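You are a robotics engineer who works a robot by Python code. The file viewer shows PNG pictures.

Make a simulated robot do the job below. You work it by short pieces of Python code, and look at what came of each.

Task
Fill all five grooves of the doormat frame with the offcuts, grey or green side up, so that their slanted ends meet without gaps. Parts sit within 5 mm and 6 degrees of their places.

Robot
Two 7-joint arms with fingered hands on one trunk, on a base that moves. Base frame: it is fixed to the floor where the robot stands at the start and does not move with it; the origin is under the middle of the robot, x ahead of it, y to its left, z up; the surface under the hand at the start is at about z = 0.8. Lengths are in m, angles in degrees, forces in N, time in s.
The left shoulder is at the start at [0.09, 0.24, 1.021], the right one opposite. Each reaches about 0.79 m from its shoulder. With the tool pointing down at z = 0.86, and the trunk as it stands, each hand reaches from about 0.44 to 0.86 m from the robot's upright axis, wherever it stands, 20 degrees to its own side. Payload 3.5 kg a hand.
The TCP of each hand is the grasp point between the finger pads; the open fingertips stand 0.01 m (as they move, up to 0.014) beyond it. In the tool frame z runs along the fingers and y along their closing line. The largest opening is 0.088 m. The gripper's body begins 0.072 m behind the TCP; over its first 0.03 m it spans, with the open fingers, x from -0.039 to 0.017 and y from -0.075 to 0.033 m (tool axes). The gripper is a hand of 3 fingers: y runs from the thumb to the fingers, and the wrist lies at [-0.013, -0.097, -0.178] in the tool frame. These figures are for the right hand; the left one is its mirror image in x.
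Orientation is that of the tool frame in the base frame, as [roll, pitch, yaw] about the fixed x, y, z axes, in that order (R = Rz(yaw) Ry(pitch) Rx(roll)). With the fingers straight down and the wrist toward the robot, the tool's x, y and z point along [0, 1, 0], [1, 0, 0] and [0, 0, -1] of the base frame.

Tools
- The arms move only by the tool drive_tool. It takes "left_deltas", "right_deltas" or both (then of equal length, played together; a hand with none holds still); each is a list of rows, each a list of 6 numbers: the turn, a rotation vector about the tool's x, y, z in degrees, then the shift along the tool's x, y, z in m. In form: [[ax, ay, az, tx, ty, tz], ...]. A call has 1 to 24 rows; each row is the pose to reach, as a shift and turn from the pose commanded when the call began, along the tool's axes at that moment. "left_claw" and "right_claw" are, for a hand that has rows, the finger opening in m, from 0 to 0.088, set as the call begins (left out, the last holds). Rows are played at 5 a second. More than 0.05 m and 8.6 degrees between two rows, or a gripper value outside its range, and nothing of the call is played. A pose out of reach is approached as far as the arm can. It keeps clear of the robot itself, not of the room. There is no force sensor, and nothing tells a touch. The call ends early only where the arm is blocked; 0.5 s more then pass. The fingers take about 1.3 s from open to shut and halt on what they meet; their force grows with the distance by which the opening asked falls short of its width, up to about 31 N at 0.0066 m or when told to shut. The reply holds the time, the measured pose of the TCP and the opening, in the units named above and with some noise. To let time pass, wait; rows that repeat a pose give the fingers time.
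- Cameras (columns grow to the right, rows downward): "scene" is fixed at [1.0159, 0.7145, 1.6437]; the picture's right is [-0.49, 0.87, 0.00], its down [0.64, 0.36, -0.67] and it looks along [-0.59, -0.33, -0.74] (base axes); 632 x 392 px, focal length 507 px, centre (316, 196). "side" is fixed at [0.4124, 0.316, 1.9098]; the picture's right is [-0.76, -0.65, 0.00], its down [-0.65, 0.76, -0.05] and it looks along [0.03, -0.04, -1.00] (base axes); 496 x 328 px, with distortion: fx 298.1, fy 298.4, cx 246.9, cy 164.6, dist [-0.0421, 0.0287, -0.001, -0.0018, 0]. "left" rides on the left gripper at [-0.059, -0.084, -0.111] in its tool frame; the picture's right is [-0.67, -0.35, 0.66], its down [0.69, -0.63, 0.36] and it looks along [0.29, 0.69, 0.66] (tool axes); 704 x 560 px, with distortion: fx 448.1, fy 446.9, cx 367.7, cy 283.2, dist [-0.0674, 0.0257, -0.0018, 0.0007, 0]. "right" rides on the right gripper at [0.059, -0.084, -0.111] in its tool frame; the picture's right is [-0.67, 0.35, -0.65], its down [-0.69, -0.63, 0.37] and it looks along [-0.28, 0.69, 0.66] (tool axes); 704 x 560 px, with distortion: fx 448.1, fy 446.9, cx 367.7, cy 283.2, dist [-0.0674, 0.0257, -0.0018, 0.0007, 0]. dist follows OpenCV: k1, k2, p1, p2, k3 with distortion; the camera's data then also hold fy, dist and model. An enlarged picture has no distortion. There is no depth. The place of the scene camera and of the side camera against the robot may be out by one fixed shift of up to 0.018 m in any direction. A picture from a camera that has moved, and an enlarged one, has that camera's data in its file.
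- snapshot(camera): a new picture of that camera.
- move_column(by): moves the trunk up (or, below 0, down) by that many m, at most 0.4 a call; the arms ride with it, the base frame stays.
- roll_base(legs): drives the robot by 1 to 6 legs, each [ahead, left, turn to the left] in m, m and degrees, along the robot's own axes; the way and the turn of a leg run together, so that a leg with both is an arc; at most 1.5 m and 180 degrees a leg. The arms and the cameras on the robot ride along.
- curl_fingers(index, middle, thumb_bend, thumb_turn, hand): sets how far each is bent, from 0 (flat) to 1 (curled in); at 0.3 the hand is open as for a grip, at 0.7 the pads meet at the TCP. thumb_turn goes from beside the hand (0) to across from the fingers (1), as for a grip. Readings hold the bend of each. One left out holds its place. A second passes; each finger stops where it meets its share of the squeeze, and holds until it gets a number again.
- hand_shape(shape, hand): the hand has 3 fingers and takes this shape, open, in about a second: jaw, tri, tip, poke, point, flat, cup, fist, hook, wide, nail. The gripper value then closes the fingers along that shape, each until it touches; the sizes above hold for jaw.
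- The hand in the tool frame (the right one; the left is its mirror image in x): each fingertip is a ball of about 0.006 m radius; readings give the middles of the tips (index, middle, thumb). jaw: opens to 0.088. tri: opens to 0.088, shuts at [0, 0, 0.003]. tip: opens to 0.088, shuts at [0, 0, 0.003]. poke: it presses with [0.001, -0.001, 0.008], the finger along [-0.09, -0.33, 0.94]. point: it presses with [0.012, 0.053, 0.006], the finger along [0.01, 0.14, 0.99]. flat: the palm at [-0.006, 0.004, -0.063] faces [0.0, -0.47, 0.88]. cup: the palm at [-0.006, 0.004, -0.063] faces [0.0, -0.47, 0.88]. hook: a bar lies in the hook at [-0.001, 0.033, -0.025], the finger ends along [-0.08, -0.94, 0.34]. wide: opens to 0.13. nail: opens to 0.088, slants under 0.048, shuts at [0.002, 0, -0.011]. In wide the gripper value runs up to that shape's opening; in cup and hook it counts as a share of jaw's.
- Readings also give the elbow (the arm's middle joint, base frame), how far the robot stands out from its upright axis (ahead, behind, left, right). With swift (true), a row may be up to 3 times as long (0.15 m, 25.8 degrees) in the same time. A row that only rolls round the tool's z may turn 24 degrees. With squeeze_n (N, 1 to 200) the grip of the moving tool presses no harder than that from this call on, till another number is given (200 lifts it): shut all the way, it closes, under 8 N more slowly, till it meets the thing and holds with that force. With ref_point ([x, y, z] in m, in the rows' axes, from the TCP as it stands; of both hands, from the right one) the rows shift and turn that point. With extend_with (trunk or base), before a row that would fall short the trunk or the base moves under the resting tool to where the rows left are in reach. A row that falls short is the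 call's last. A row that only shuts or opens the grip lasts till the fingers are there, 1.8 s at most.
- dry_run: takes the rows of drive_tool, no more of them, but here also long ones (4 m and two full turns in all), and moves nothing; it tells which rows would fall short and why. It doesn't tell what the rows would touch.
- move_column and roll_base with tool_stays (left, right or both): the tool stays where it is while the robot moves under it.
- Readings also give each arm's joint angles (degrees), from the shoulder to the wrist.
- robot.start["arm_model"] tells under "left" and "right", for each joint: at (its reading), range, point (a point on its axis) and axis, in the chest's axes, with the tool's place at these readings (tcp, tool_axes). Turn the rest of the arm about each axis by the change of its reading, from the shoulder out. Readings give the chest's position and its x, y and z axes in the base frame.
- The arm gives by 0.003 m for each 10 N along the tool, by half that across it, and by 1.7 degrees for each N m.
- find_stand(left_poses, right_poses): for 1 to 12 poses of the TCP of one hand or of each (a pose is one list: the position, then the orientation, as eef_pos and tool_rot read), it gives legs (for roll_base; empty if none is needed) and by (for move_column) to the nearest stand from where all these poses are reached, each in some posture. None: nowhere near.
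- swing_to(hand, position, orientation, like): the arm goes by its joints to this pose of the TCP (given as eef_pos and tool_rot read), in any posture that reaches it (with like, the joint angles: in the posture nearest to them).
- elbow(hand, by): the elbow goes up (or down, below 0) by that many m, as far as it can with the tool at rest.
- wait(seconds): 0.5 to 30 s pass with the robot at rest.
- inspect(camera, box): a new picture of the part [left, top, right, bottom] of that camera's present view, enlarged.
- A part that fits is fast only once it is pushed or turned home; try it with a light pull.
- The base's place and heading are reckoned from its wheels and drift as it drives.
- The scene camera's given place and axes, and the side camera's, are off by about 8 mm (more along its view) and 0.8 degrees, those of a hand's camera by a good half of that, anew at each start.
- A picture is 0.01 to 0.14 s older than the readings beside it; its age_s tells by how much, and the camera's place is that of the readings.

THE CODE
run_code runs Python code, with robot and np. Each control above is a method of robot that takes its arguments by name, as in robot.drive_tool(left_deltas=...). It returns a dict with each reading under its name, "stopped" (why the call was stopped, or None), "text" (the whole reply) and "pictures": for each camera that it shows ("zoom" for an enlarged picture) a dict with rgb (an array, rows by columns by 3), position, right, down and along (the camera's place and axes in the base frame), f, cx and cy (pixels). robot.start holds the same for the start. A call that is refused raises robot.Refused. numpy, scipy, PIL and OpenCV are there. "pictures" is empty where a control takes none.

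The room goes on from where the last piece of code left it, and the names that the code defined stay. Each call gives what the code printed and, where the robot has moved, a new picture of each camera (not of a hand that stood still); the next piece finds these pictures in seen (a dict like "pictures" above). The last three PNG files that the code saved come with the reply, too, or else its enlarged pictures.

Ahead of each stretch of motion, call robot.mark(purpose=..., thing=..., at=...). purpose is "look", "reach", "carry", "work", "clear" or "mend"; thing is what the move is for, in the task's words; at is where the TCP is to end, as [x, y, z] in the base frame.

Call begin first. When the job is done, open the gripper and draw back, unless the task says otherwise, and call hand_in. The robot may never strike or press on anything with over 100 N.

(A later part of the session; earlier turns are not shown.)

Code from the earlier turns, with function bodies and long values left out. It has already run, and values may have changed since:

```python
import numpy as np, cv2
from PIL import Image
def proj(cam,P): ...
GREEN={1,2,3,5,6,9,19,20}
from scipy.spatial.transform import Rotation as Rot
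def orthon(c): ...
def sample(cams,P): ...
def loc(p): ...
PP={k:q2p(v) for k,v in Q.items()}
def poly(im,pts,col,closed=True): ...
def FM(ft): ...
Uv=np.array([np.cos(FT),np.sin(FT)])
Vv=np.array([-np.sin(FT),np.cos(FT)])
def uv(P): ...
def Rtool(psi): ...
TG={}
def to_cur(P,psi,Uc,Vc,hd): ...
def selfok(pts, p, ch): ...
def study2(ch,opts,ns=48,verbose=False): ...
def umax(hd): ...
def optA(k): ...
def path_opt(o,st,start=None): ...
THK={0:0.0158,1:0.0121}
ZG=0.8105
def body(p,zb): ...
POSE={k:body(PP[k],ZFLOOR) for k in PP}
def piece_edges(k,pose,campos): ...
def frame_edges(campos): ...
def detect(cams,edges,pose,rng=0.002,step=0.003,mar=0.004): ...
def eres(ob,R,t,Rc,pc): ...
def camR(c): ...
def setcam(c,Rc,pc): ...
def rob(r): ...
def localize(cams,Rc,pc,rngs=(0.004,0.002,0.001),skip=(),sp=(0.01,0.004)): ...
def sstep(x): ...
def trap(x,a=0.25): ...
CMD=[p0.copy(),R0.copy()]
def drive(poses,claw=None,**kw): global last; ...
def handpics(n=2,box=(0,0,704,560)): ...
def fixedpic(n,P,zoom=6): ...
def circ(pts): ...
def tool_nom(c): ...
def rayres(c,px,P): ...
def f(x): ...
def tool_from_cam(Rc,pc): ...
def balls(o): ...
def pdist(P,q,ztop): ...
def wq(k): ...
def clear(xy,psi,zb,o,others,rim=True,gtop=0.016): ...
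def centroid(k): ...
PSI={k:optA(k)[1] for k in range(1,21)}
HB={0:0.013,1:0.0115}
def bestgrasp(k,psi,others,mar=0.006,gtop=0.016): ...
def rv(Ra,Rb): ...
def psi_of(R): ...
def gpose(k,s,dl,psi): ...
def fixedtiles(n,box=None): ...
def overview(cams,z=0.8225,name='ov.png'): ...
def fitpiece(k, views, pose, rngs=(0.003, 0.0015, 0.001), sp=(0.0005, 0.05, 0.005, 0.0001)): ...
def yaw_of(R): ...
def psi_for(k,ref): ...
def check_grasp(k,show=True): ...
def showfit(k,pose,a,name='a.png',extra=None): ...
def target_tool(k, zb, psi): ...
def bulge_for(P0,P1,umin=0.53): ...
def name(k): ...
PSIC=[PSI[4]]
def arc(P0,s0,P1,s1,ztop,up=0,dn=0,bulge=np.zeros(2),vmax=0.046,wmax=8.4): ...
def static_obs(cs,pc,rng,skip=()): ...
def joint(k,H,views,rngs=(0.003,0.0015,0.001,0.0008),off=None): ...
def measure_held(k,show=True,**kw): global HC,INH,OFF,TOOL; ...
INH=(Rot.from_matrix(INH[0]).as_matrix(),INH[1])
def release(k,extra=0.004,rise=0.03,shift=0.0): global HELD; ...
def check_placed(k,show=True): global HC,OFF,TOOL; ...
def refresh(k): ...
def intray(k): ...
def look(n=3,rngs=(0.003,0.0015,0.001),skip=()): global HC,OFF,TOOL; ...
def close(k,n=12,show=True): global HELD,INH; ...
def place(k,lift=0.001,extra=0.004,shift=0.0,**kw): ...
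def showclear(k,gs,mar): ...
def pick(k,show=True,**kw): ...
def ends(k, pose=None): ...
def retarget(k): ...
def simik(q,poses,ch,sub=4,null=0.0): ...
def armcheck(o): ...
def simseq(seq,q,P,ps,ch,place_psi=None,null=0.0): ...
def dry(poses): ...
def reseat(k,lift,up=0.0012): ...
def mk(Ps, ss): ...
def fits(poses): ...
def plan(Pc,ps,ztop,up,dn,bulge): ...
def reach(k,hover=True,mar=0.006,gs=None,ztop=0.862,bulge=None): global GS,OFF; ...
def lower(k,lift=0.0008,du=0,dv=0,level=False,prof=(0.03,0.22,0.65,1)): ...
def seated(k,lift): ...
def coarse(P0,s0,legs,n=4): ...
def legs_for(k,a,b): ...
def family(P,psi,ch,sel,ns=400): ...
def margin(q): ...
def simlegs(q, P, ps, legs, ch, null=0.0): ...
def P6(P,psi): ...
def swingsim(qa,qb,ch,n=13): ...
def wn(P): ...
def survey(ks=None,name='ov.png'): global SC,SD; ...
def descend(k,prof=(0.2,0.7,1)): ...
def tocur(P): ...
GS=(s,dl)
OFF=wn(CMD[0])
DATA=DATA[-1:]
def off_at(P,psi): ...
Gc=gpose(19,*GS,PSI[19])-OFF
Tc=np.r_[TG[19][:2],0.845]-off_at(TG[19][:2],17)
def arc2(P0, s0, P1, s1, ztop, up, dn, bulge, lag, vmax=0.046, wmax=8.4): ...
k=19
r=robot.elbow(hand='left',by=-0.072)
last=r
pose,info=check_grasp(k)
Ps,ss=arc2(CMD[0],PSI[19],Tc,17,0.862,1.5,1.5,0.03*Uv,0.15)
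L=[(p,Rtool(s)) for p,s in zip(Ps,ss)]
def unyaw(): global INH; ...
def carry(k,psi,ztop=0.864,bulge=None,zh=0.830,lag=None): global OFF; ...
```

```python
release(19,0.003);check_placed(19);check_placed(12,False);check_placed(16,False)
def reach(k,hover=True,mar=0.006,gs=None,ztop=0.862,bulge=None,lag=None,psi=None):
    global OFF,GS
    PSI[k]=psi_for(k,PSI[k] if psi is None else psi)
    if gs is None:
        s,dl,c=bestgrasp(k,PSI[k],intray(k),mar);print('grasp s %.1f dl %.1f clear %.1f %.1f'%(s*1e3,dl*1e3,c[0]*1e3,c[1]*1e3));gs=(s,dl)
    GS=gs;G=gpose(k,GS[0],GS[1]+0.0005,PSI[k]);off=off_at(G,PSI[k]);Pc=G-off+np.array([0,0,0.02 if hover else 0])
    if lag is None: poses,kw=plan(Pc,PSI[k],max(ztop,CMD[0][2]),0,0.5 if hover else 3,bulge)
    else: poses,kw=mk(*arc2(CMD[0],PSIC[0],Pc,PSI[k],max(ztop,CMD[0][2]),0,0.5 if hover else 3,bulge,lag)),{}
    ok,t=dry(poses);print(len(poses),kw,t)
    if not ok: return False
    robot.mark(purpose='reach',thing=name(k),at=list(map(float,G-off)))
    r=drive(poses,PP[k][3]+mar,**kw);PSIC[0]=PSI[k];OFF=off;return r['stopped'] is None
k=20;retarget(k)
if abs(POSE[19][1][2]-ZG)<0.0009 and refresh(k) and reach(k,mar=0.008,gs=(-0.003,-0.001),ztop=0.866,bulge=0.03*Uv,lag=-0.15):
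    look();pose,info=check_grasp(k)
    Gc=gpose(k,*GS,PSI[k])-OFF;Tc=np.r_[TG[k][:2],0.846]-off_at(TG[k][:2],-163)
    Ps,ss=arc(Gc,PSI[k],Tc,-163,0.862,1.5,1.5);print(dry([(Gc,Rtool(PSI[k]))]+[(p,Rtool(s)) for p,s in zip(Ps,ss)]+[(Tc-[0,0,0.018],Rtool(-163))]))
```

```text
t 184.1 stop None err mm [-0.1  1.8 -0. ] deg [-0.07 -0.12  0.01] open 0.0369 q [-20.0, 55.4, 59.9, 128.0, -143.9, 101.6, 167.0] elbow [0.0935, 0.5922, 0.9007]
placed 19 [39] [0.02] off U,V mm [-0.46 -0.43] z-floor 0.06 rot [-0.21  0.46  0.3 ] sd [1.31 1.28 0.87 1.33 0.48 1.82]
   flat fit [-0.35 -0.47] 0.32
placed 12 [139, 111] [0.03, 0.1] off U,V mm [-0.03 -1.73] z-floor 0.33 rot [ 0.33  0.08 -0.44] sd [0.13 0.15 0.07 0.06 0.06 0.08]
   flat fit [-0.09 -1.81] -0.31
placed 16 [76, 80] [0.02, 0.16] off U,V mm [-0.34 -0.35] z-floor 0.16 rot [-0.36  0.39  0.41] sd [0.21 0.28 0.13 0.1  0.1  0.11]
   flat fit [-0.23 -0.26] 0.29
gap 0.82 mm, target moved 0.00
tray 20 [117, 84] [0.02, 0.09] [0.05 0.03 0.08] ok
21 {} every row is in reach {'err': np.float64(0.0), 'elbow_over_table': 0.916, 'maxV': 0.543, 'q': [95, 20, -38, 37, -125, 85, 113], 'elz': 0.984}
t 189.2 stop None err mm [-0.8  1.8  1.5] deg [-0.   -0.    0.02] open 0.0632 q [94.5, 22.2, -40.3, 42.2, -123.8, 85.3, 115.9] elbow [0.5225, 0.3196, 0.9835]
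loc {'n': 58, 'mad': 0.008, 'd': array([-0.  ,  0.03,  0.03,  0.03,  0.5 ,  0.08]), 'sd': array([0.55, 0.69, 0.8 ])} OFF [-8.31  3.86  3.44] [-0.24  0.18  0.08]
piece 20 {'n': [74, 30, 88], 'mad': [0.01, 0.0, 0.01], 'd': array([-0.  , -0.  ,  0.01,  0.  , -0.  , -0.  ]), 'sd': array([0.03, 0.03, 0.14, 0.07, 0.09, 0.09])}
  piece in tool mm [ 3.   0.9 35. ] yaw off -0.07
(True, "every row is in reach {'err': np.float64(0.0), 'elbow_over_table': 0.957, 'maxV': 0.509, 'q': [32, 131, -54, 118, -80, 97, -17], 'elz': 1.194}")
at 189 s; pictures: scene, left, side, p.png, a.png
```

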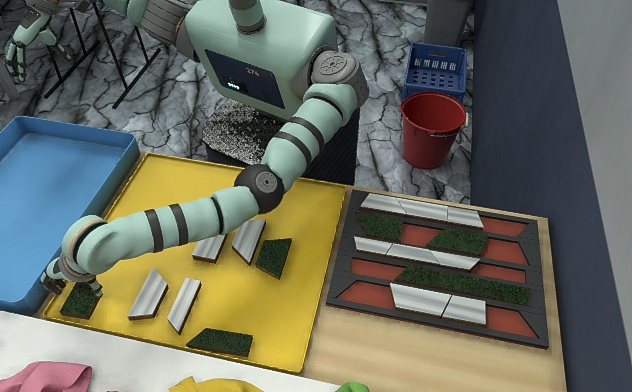

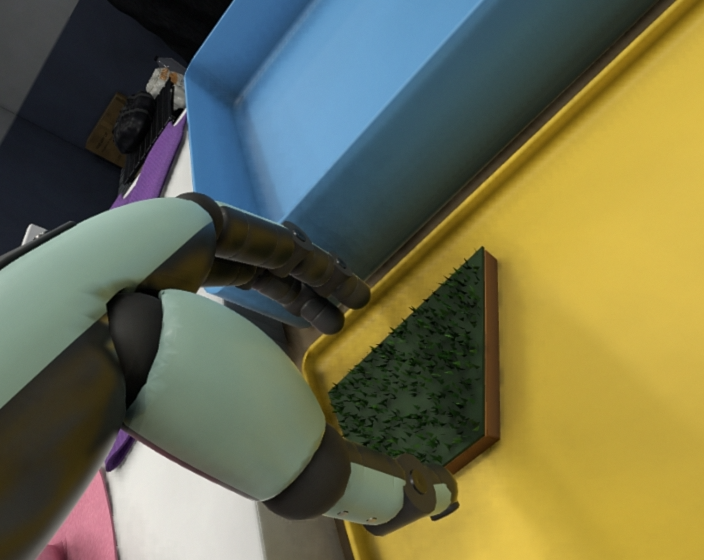

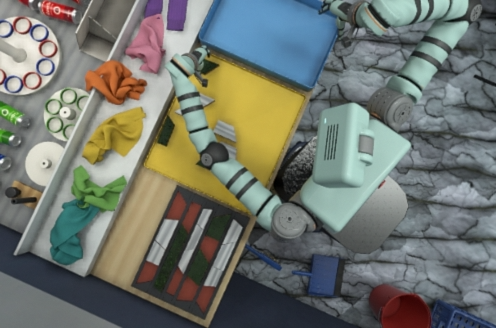

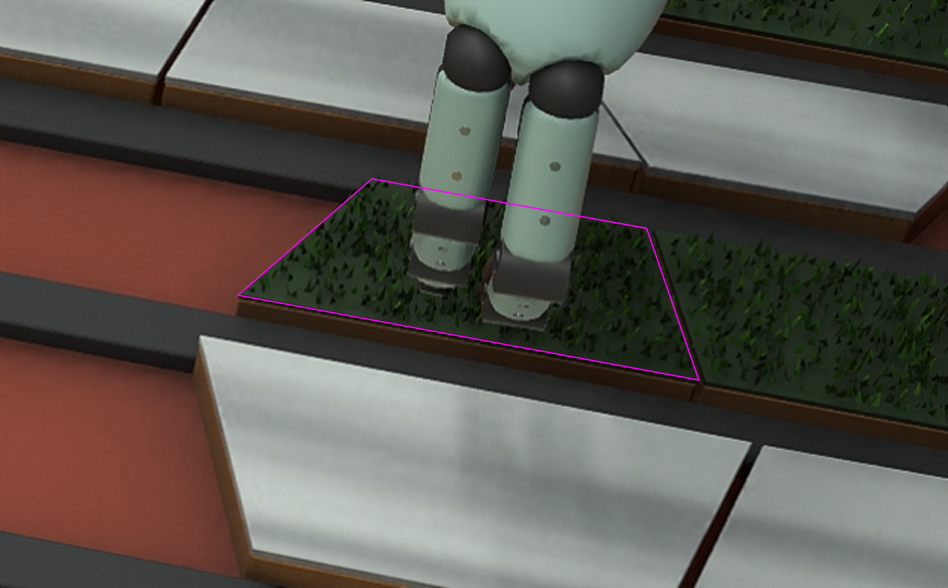

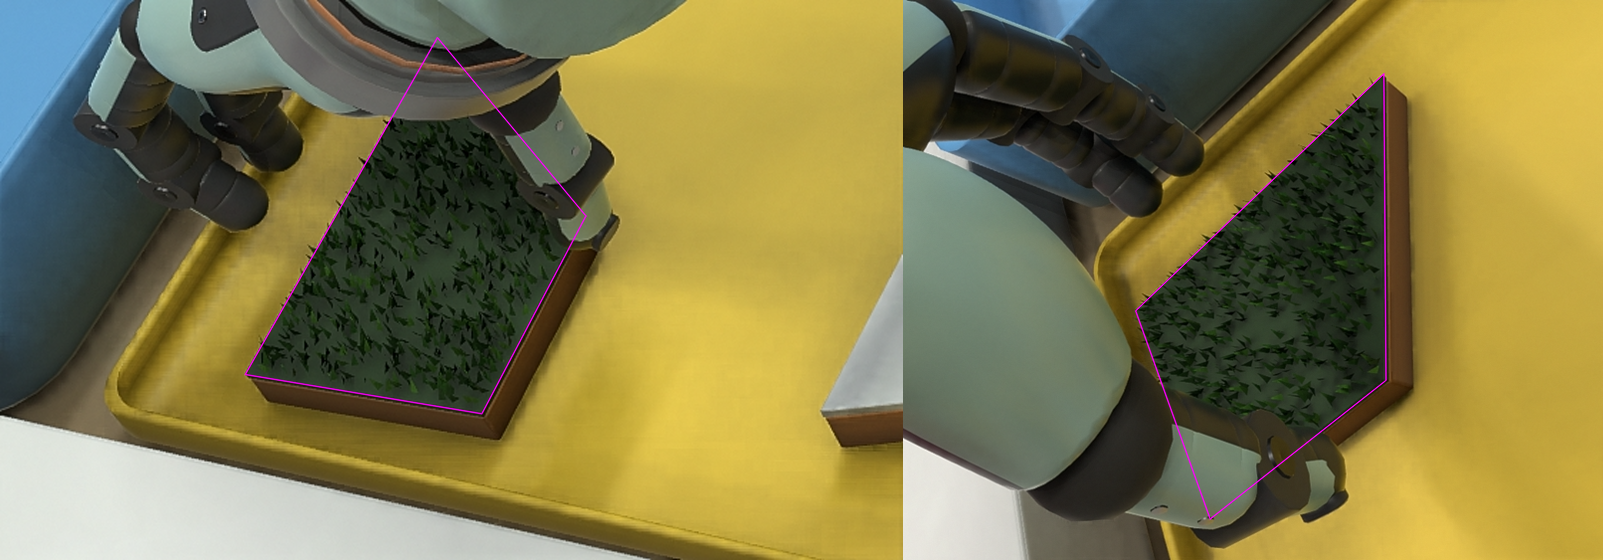

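```python
def finish_pick(k,prof=(0.2,0.7,1)):
    descend(k,prof);look();pose,info=check_grasp(k)
    if not(sum(info['n'])>60 and np.abs(info['d'][3:5]).max()<2): print('MOVED?');return False
    POSE[k]=pose;l=TOOL[1].T@(pose[1]-TOOL[0])
    if abs(l[2]-HB[int(k in GREEN)]-0.003)>0.0013: print('HEIGHT?');return False
    return close(k)
k=20;POSE[k]=pose
survey([6,2,8,16,19,9]);retarget(20)
if finish_pick(k) and carry(k,-163,zh=0.8305): measure_held(k,rngs=(0.004,0.003,0.0015,0.001,0.0008))
```

```text
3 6 [79, 7] [0.07, 0.17] off U,V [ 0.16 -0.23] yaw -0.2 | free fit z 0.4 tilt [-0.17  0.31]
3 2 [53] [0.0] off U,V [-0.4   0.34] yaw 0.05 | free fit z -0.0 tilt [-0.28  0.34]
4 8 [134, 134] [0.05, 0.13] off U,V [-0.8   0.35] yaw -0.07 | free fit z 0.0 tilt [-0.04  0.2 ]
2 16 [112, 112] [0.03, 0.15] off U,V [-0.18 -0.28] yaw 0.2 | free fit z 0.3 tilt [-0.17  0.41]
1 19 [63] [0.02] off U,V [-0.26 -0.83] yaw 0.22 | free fit z 0.1 tilt [-0.42  0.64]
1 9 [68, 1] [0.06, 0.39] off U,V [-0.43 -0.71] yaw -0.04 | free fit z -0.1 tilt [-0.39  0.85]
gap 0.90 mm, target moved 0.05
t 190.2 stop None err mm [-0.3  1.4  0.4] deg [-0.  -0.   0.1] open 0.0632 q [92.8, 21.1, -40.4, 41.2, -123.6, 83.1, 115.5] elbow [0.523, 0.3148, 0.9709]
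loc {'n': 48, 'mad': 0.01, 'd': array([ 0.01,  0.04,  0.01,  0.2 , -0.75, -1.03]), 'sd': array([0.58, 0.64, 0.86])} OFF [-8.18  3.15  2.33] [-0.17  0.17  0.21]
piece 20 {'n': [62, 13, 72], 'mad': [0.01, 0.01, 0.01], 'd': array([-0., -0.,  0.,  0.,  0.,  0.]), 'sd': array([0.03, 0.03, 0.15, 0.08, 0.11, 0.09])}
  piece in tool mm [ 3.2 -0.2 13.9] yaw off -0.13
t 191.3 stop None err mm [-0.3  1.5  0.5] deg [-0.  -0.   0.1] open 0.0508 q [92.9, 21.1, -40.4, 41.2, -123.6, 83.1, 115.4] elbow [0.523, 0.3148, 0.9709]
[[-0.0055, 0.0303, 0.0041], [0.01, 0.0312, 0.0041], [0.001, -0.033, 0.0027]]
held {'n': [0, 62, 53, 9], 'mad': [9, 0.01, 0.01, 0.14], 'slip': array([-0.19,  0.01, -0.49, -0.  , -0.87,  0.33]), 'sd': array([0.38, 0.92, 1.3 ])} 
  OFF [-8.3   3.34  2.58] [-0.13  0.08  0.18]
  to target: U,V mm [-292.1   597.32] z 0.8084 rot [  0.23   0.01 -93.38] in hand [ 3.2 -1.5 14.2]
22 {} every row is in reach {'err': np.float64(0.0), 'elbow_over_table': 0.957, 'maxV': 0.509, 'q': [33, 134, -54, 118, -79, 100, -20], 'elz': 1.204}
t 196.2 stop None err mm [0.7 0.2 0.8] deg [ 0.07  0.12 -0.1 ] open 0.0487 q [31.5, 135.3, -52.9, 118.2, -77.6, 98.9, -20.6] elbow [0.2225, 0.5619, 1.2079]
held {'n': [274, 35, 37, 1], 'mad': [0.06, 0.03, 0.07, 0.31], 'slip': array([-0.45, -0.41, -0.8 ,  0.96, -0.46,  1.29]), 'sd': array([0.37, 0.21, 0.47])} 
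  OFF [-4.21  0.53  3.01] [0.21 0.04 0.05]
  to target: U,V mm [0.92 0.51] z 0.8293 rot [-0.23 -0.6  -0.86] in hand [ 4.1 -1.  15.5]
at 196 s; pictures: scene, left, side, ov.png, a.png
```

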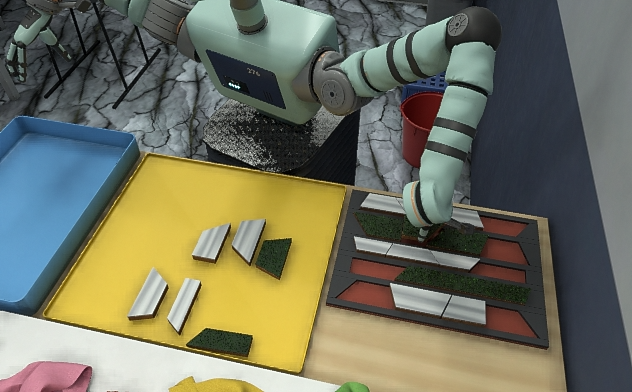

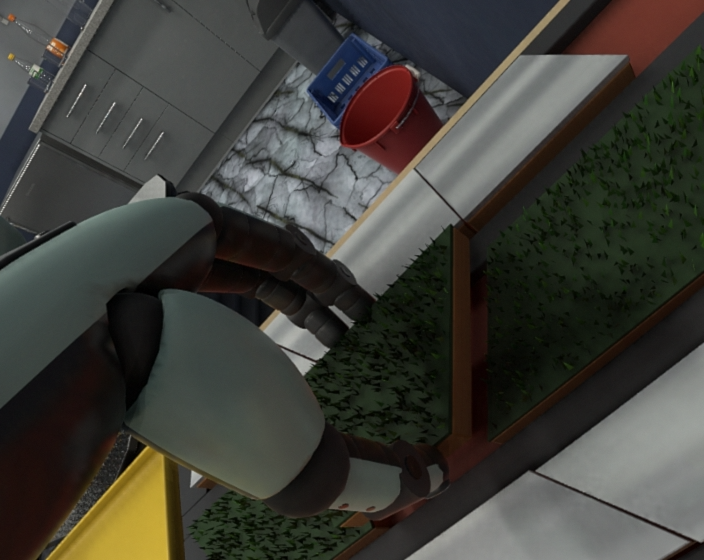

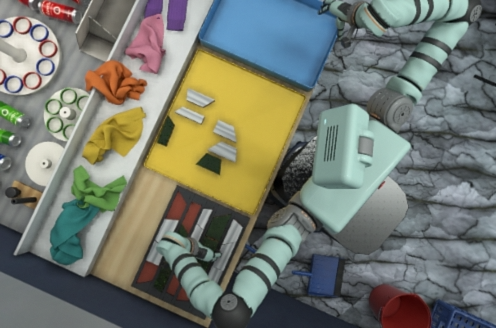

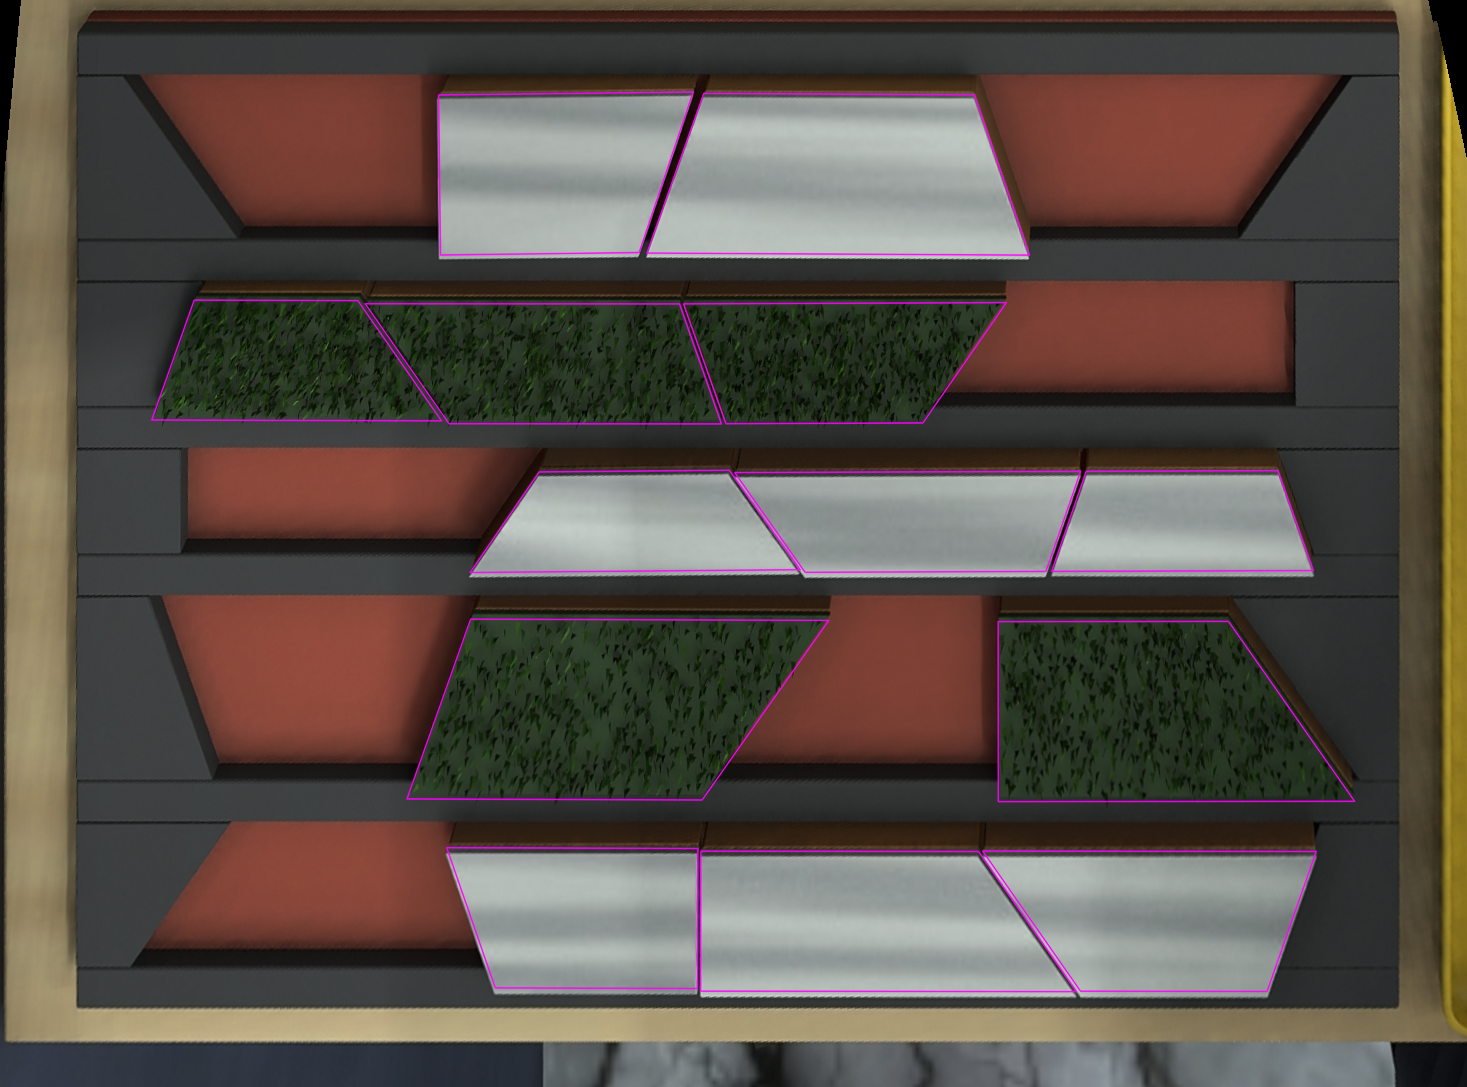

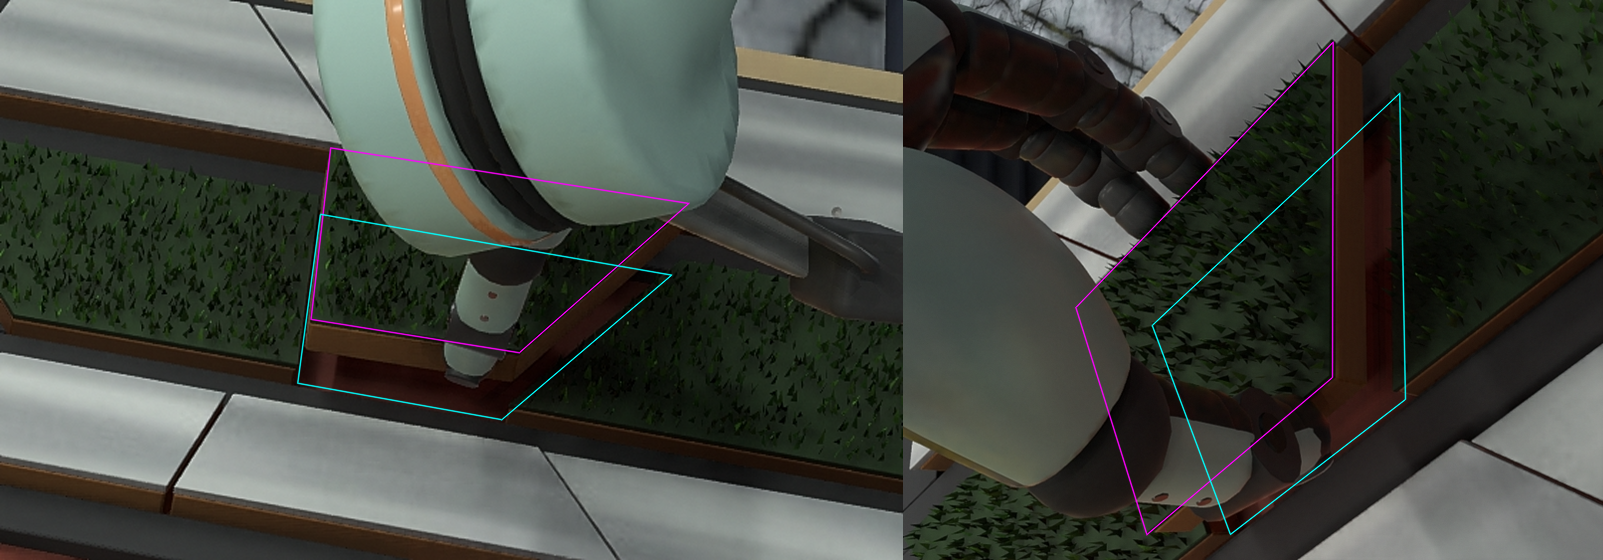

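```python
_detect=detect
def boost(cams,g): return [dict(c,rgb=np.clip(c['rgb'].astype(np.float32)*g,0,255)) for c in cams]
def detect(cams,edges,pose,rng=0.002,step=0.003,mar=0.004):
    # green edges in shadow: brighten so that the top reads about as in the open
    if edges and edges[0][3] in('gf','gb'):
        out=[];R,t=pose
        for e in edges:
            a,b,n,ty=e;P=(a+np.linspace(0.1,0.9,15)[:,None]*(b-a)-0.002*n)@R.T+t;im,ok=sample(cams,P[None]);v=im[0][ok[0]]
            if not len(v): continue
            v=v[(v[:,1]>v[:,0])&(v[:,1]>v[:,2])&(v[:,1]<100)];g=np.clip(62/np.median(v[:,1]),1,2.6) if len(v) else 1
            out.append(_detect(boost(cams,g) if g>1.1 else cams,[e],pose,rng,step,mar))
        return np.vstack(out) if out else np.zeros((0,13))
    return _detect(cams,edges,pose,rng,step,mar)
def showfit(k,pose,a,name='a.png',extra=None):
    g=int(k in GREEN);top=np.c_[loc(PP[k]),np.full(4,THK[g])]@pose[0].T+pose[1];bot=np.c_[loc(PP[k]),np.zeros(4)]@pose[0].T+pose[1]
    hb=setcam(orthon(robot.inspect(camera='left',box=[200,200,600,540])['pictures']['zoom']),camR(HC[0]),HC[0]['position']);ims=[]
    for c in(a,hb):
        sc_=640/c['rgb'].shape[0];im=cv2.resize((255*(c['rgb']/255)**0.65).astype(np.uint8),None,fx=sc_,fy=sc_,interpolation=cv2.INTER_CUBIC)[:640]
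        poly(im,(proj(c,top)+0.5)*sc_-0.5,(255,0,255))
        for p in (proj(c,bot)+0.5)*sc_-0.5: cv2.circle(im,tuple(np.round(p).astype(int)),2,(255,255,0),-1)
        if extra is not None: poly(im,(proj(c,extra)+0.5)*sc_-0.5,(0,255,255))
        ims.append(im)
    Image.fromarray(np.hstack(ims)).save(name)
DATA.pop();measure_held(20);
```

```text
held {'n': [269, 35, 58, 27], 'mad': [0.06, 0.04, 0.08, 0.1], 'slip': array([-0.22, -0.09,  0.09, -0.05,  0.23,  0.14]), 'sd': array([0.36, 0.19, 0.36])} 
  OFF [-4.21  0.55  3.06] [0.21 0.01 0.05]
  to target: U,V mm [1.14 0.45] z 0.8292 rot [-0.25 -0.82 -0.77] in hand [ 4.1 -0.7 15.6]
at 196 s; pictures: a.png
```

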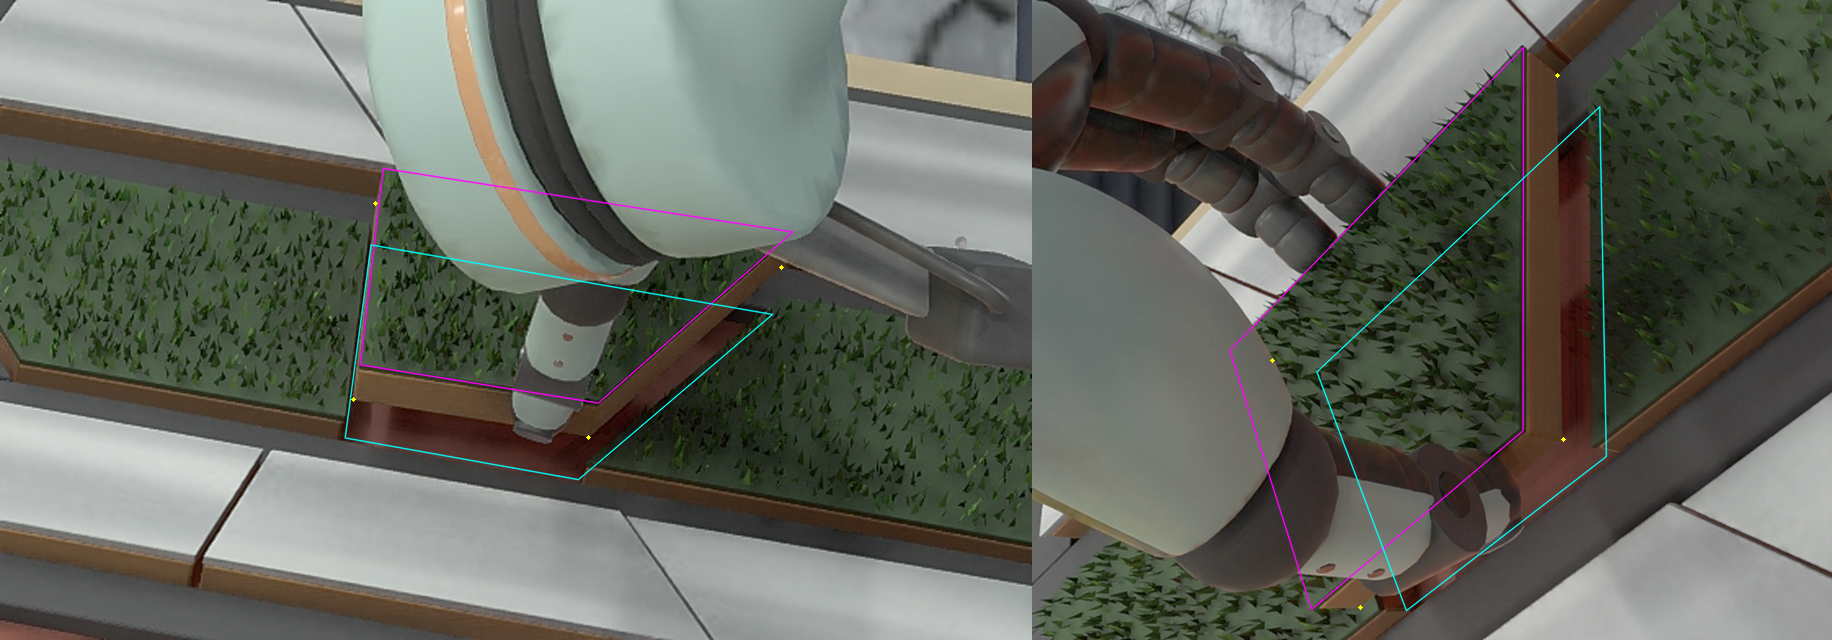

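```python
def err(k): return uv(POSE[k][1]-np.r_[TG[k][:2],0])
lower(20,0.0138,du=-0.0003,prof=(0.1,0.6,1));measure_held(20)
if np.abs(err(20)-[-0.0003,0]).max()<0.0009:
    lower(20,0.0035,du=-0.0003,prof=(0.05,0.5,1));measure_held(20);print(seated(20,0.0035))
```

```text
t 197.1 stop None err mm [-0.8  2.6  0.4] deg [ 0.14  0.25 -0.13] open 0.0487 q [31.0, 134.6, -52.8, 117.9, -78.4, 98.5, -20.8] elbow [0.2245, 0.5687, 1.2052]
held {'n': [235, 46, 54, 0], 'mad': [0.06, 0.04, 0.07, 9], 'slip': array([ 0.09, -2.26, -0.05, -0.15, -0.12, -0.37]), 'sd': array([0.43, 0.2 , 0.45])} 
  OFF [-4.74  1.73  3.91] [0.22 0.11 0.  ]
  to target: U,V mm [ 0.38 -1.44] z 0.8255 rot [-2.46 -1.46 -0.01] in hand [ 3.9 -0.8 15.3]
at 197 s; pictures: scene, left, side, a.png
```

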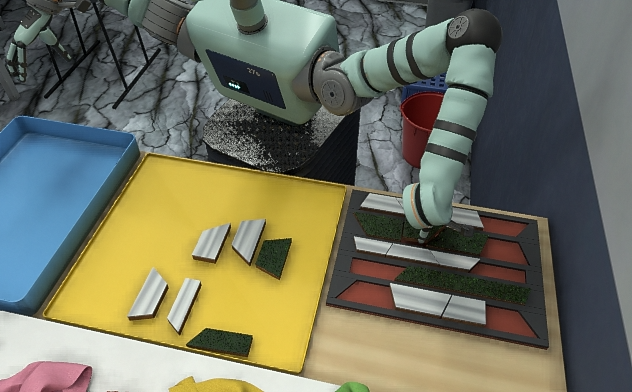

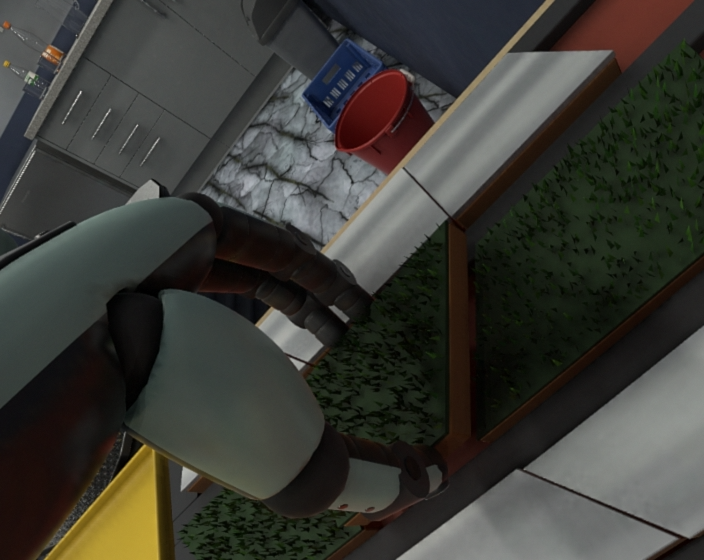

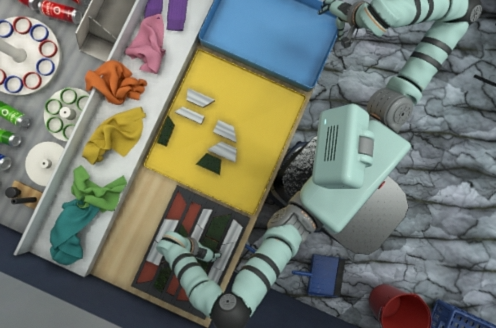

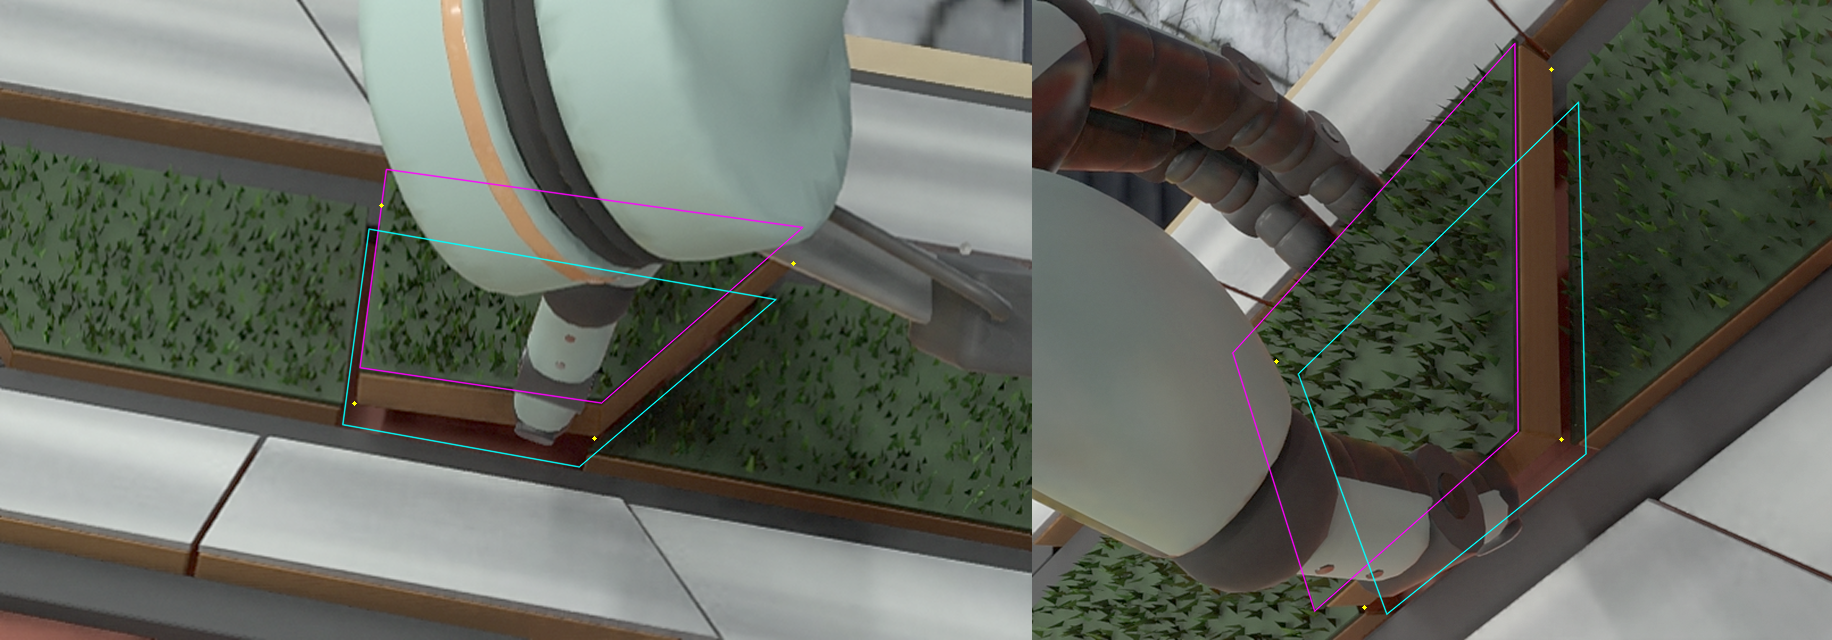

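```python
def reseat(k,lift,up=0.0008,du=0,dv=0):
    R,t=POSE[k];Rt=Rot.from_euler('z',TG[k][2]).as_matrix();d=np.radians(rv(Rt,R));poses=[];z1=ZG+lift
    for fr,z in((0.0,t[2]+up),(0.7,t[2]),(1,(t[2]+z1)/2),(1,z1)):
        dR=Rot.from_rotvec(d*fr).as_matrix();tgt=np.r_[TG[k][:2]+du*Uv+dv*Vv,z]
        poses.append((tgt-dR@(t-TOOL[0])-OFF,dR@CMD[1]))
    robot.mark(purpose='mend',thing=name(k),at=list(map(float,poses[-1][0])))
    drive(poses);PSIC[0]+=np.degrees(d[2])
reseat(20,0.008,du=-0.0003,dv=0.0002);measure_held(20);
```

```text
t 199.0 stop None err mm [0.3 2.1 1.5] deg [ 0.37 -0.29  0.02] open 0.0489 q [32.1, 134.2, -55.1, 117.6, -76.2, 96.0, -22.5] elbow [0.223, 0.5643, 1.2042]
held {'n': [242, 46, 65, 17], 'mad': [0.07, 0.12, 0.08, 0.44], 'slip': array([-0.29,  2.29,  0.77,  0.07,  0.27,  0.43]), 'sd': array([0.3 , 0.17, 0.35])} 
  OFF [-3.99  1.19  4.09] [ 0.35 -0.25  0.07]
  to target: U,V mm [-0.1   0.61] z 0.8182 rot [2.13 0.75 0.75] in hand [ 4.  -0.6 15.7]
at 199 s; pictures: scene, left, side, a.png
```

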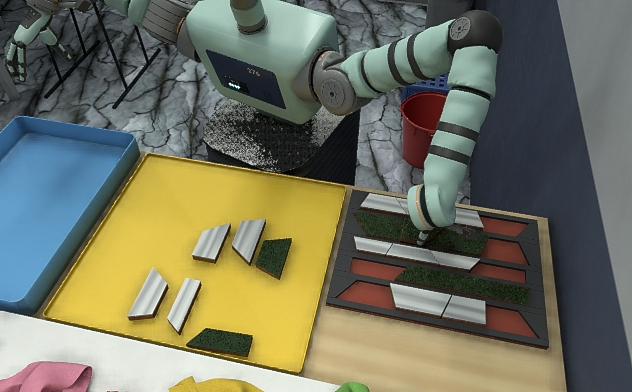

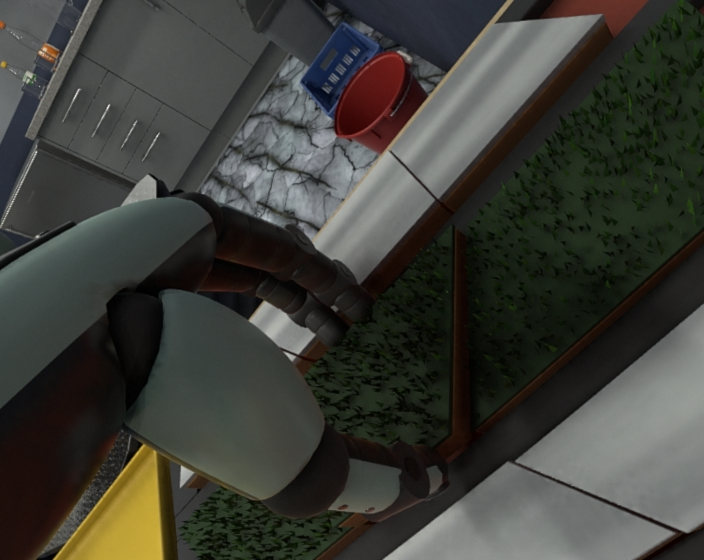

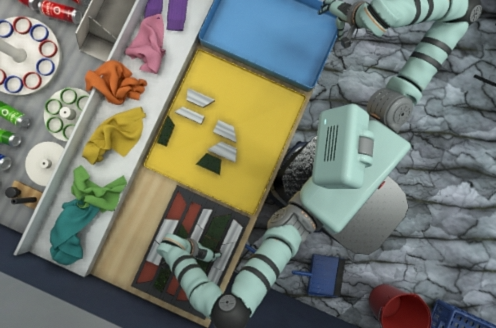

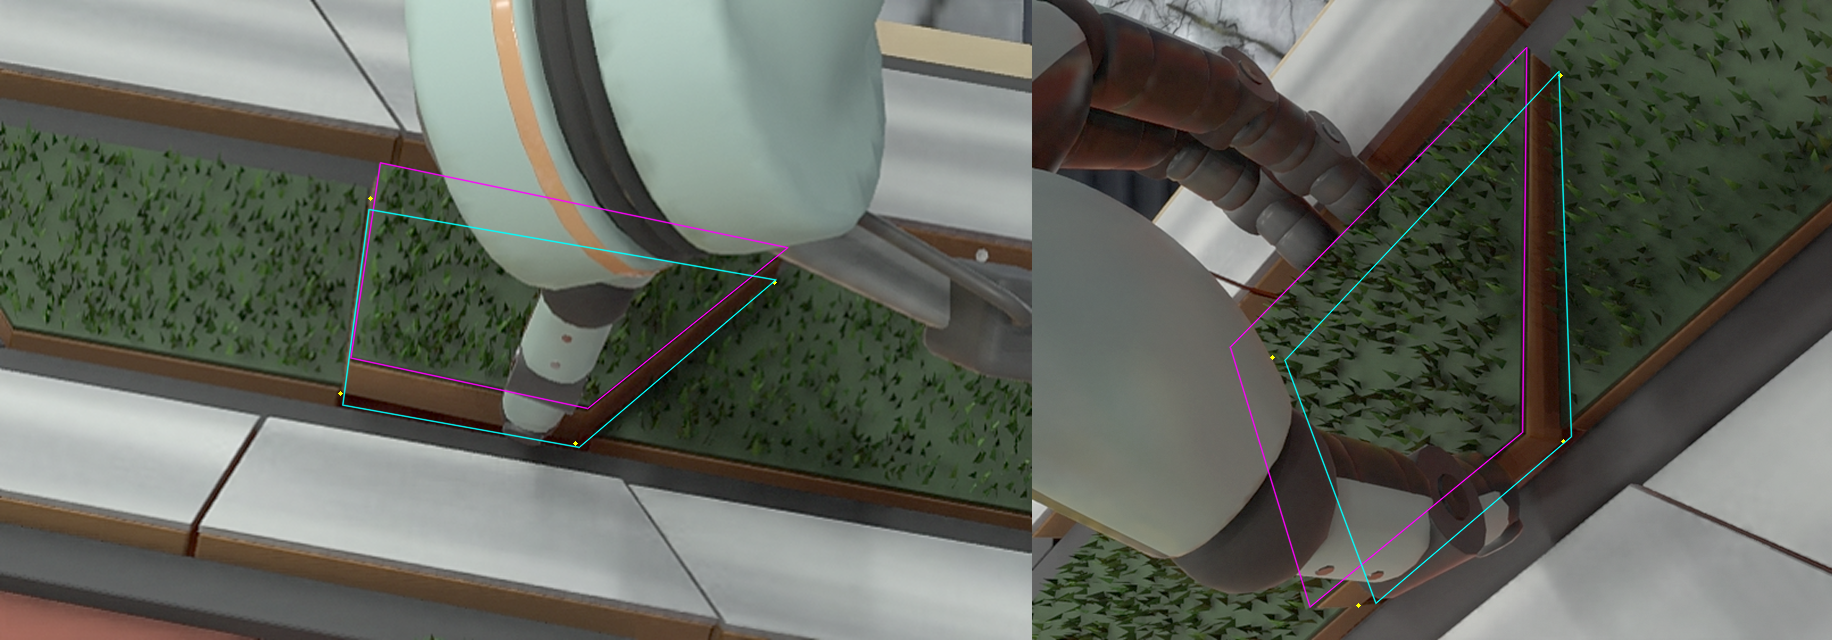

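```python
lower(20,0.003,level=True,du=0.0,dv=-0.0002,prof=(0.2,0.7,1));measure_held(20)
if seated(20,0.003):
    release(20,0.002);check_placed(20)
    for j in(6,2,8,16): check_placed(j,False)
```

```text
t 200.1 stop None err mm [0.8 1.1 1.2] deg [-0.11  0.08 -0.25] open 0.0489 q [31.0, 133.1, -53.7, 118.0, -77.8, 96.0, -19.2] elbow [0.227, 0.5705, 1.1972]
held {'n': [217, 58, 41, 17], 'mad': [0.09, 0.07, 0.07, 0.3], 'slip': array([ 0.17, -0.09, -0.08, -0.15,  0.09, -0.32]), 'sd': array([0.29, 0.27, 0.34])} 
  OFF [-3.59  1.01  3.76] [-0.01 -0.06 -0.14]
  to target: U,V mm [-0.15  0.41] z 0.8135 rot [ 0.23 -0.05  0.13] in hand [ 3.9 -0.5 15.4]
t 201.7 stop None err mm [1.6 0.5 0.1] deg [-0.02  0.11 -0.25] open 0.0569 q [32.9, 136.7, -53.2, 117.8, -77.3, 100.6, -23.0] elbow [0.2194, 0.558, 1.2166]
placed 20 [77, 1] [0.01, 0.19] off U,V mm [ 0.17 -0.12] z-floor -0.56 rot [ 0.11  0.68 -0.12] sd [0.67 0.39 0.34 0.72 0.26 0.89]
   flat fit [ 0.74 -0.23] 0.16
placed 6 [132] [0.01] off U,V mm [0.86 0.58] z-floor 0.2 rot [-0.07  0.44 -0.2 ] sd [0.44 0.35 0.32 1.21 0.1  1.36]
   flat fit [0.84 0.61] -0.11
placed 2 [91, 2] [0.07, 0.08] off U,V mm [-0.71 -0.01] z-floor -0.3 rot [-0.41  0.4   0.06] sd [0.66 0.36 0.38 0.51 0.26 0.65]
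   flat fit [-0.33  0.05] -0.21
placed 8 [49, 114] [0.03, 0.02] off U,V mm [-0.94  0.44] z-floor -0.08 rot [-0.01  0.12  0.01] sd [0.14 0.35 0.08 0.11 0.07 0.13]
   flat fit [-0.9   0.42] -0.0
placed 16 [112, 65] [0.01, 0.15] off U,V mm [-0.02 -0.36] z-floor 0.15 rot [-0.44  0.41  0.15] sd [0.23 0.23 0.17 0.1  0.1  0.12]
   flat fit [ 0.12 -0.25] -0.03
at 202 s; pictures: scene, left, side, a.png, p.png
```

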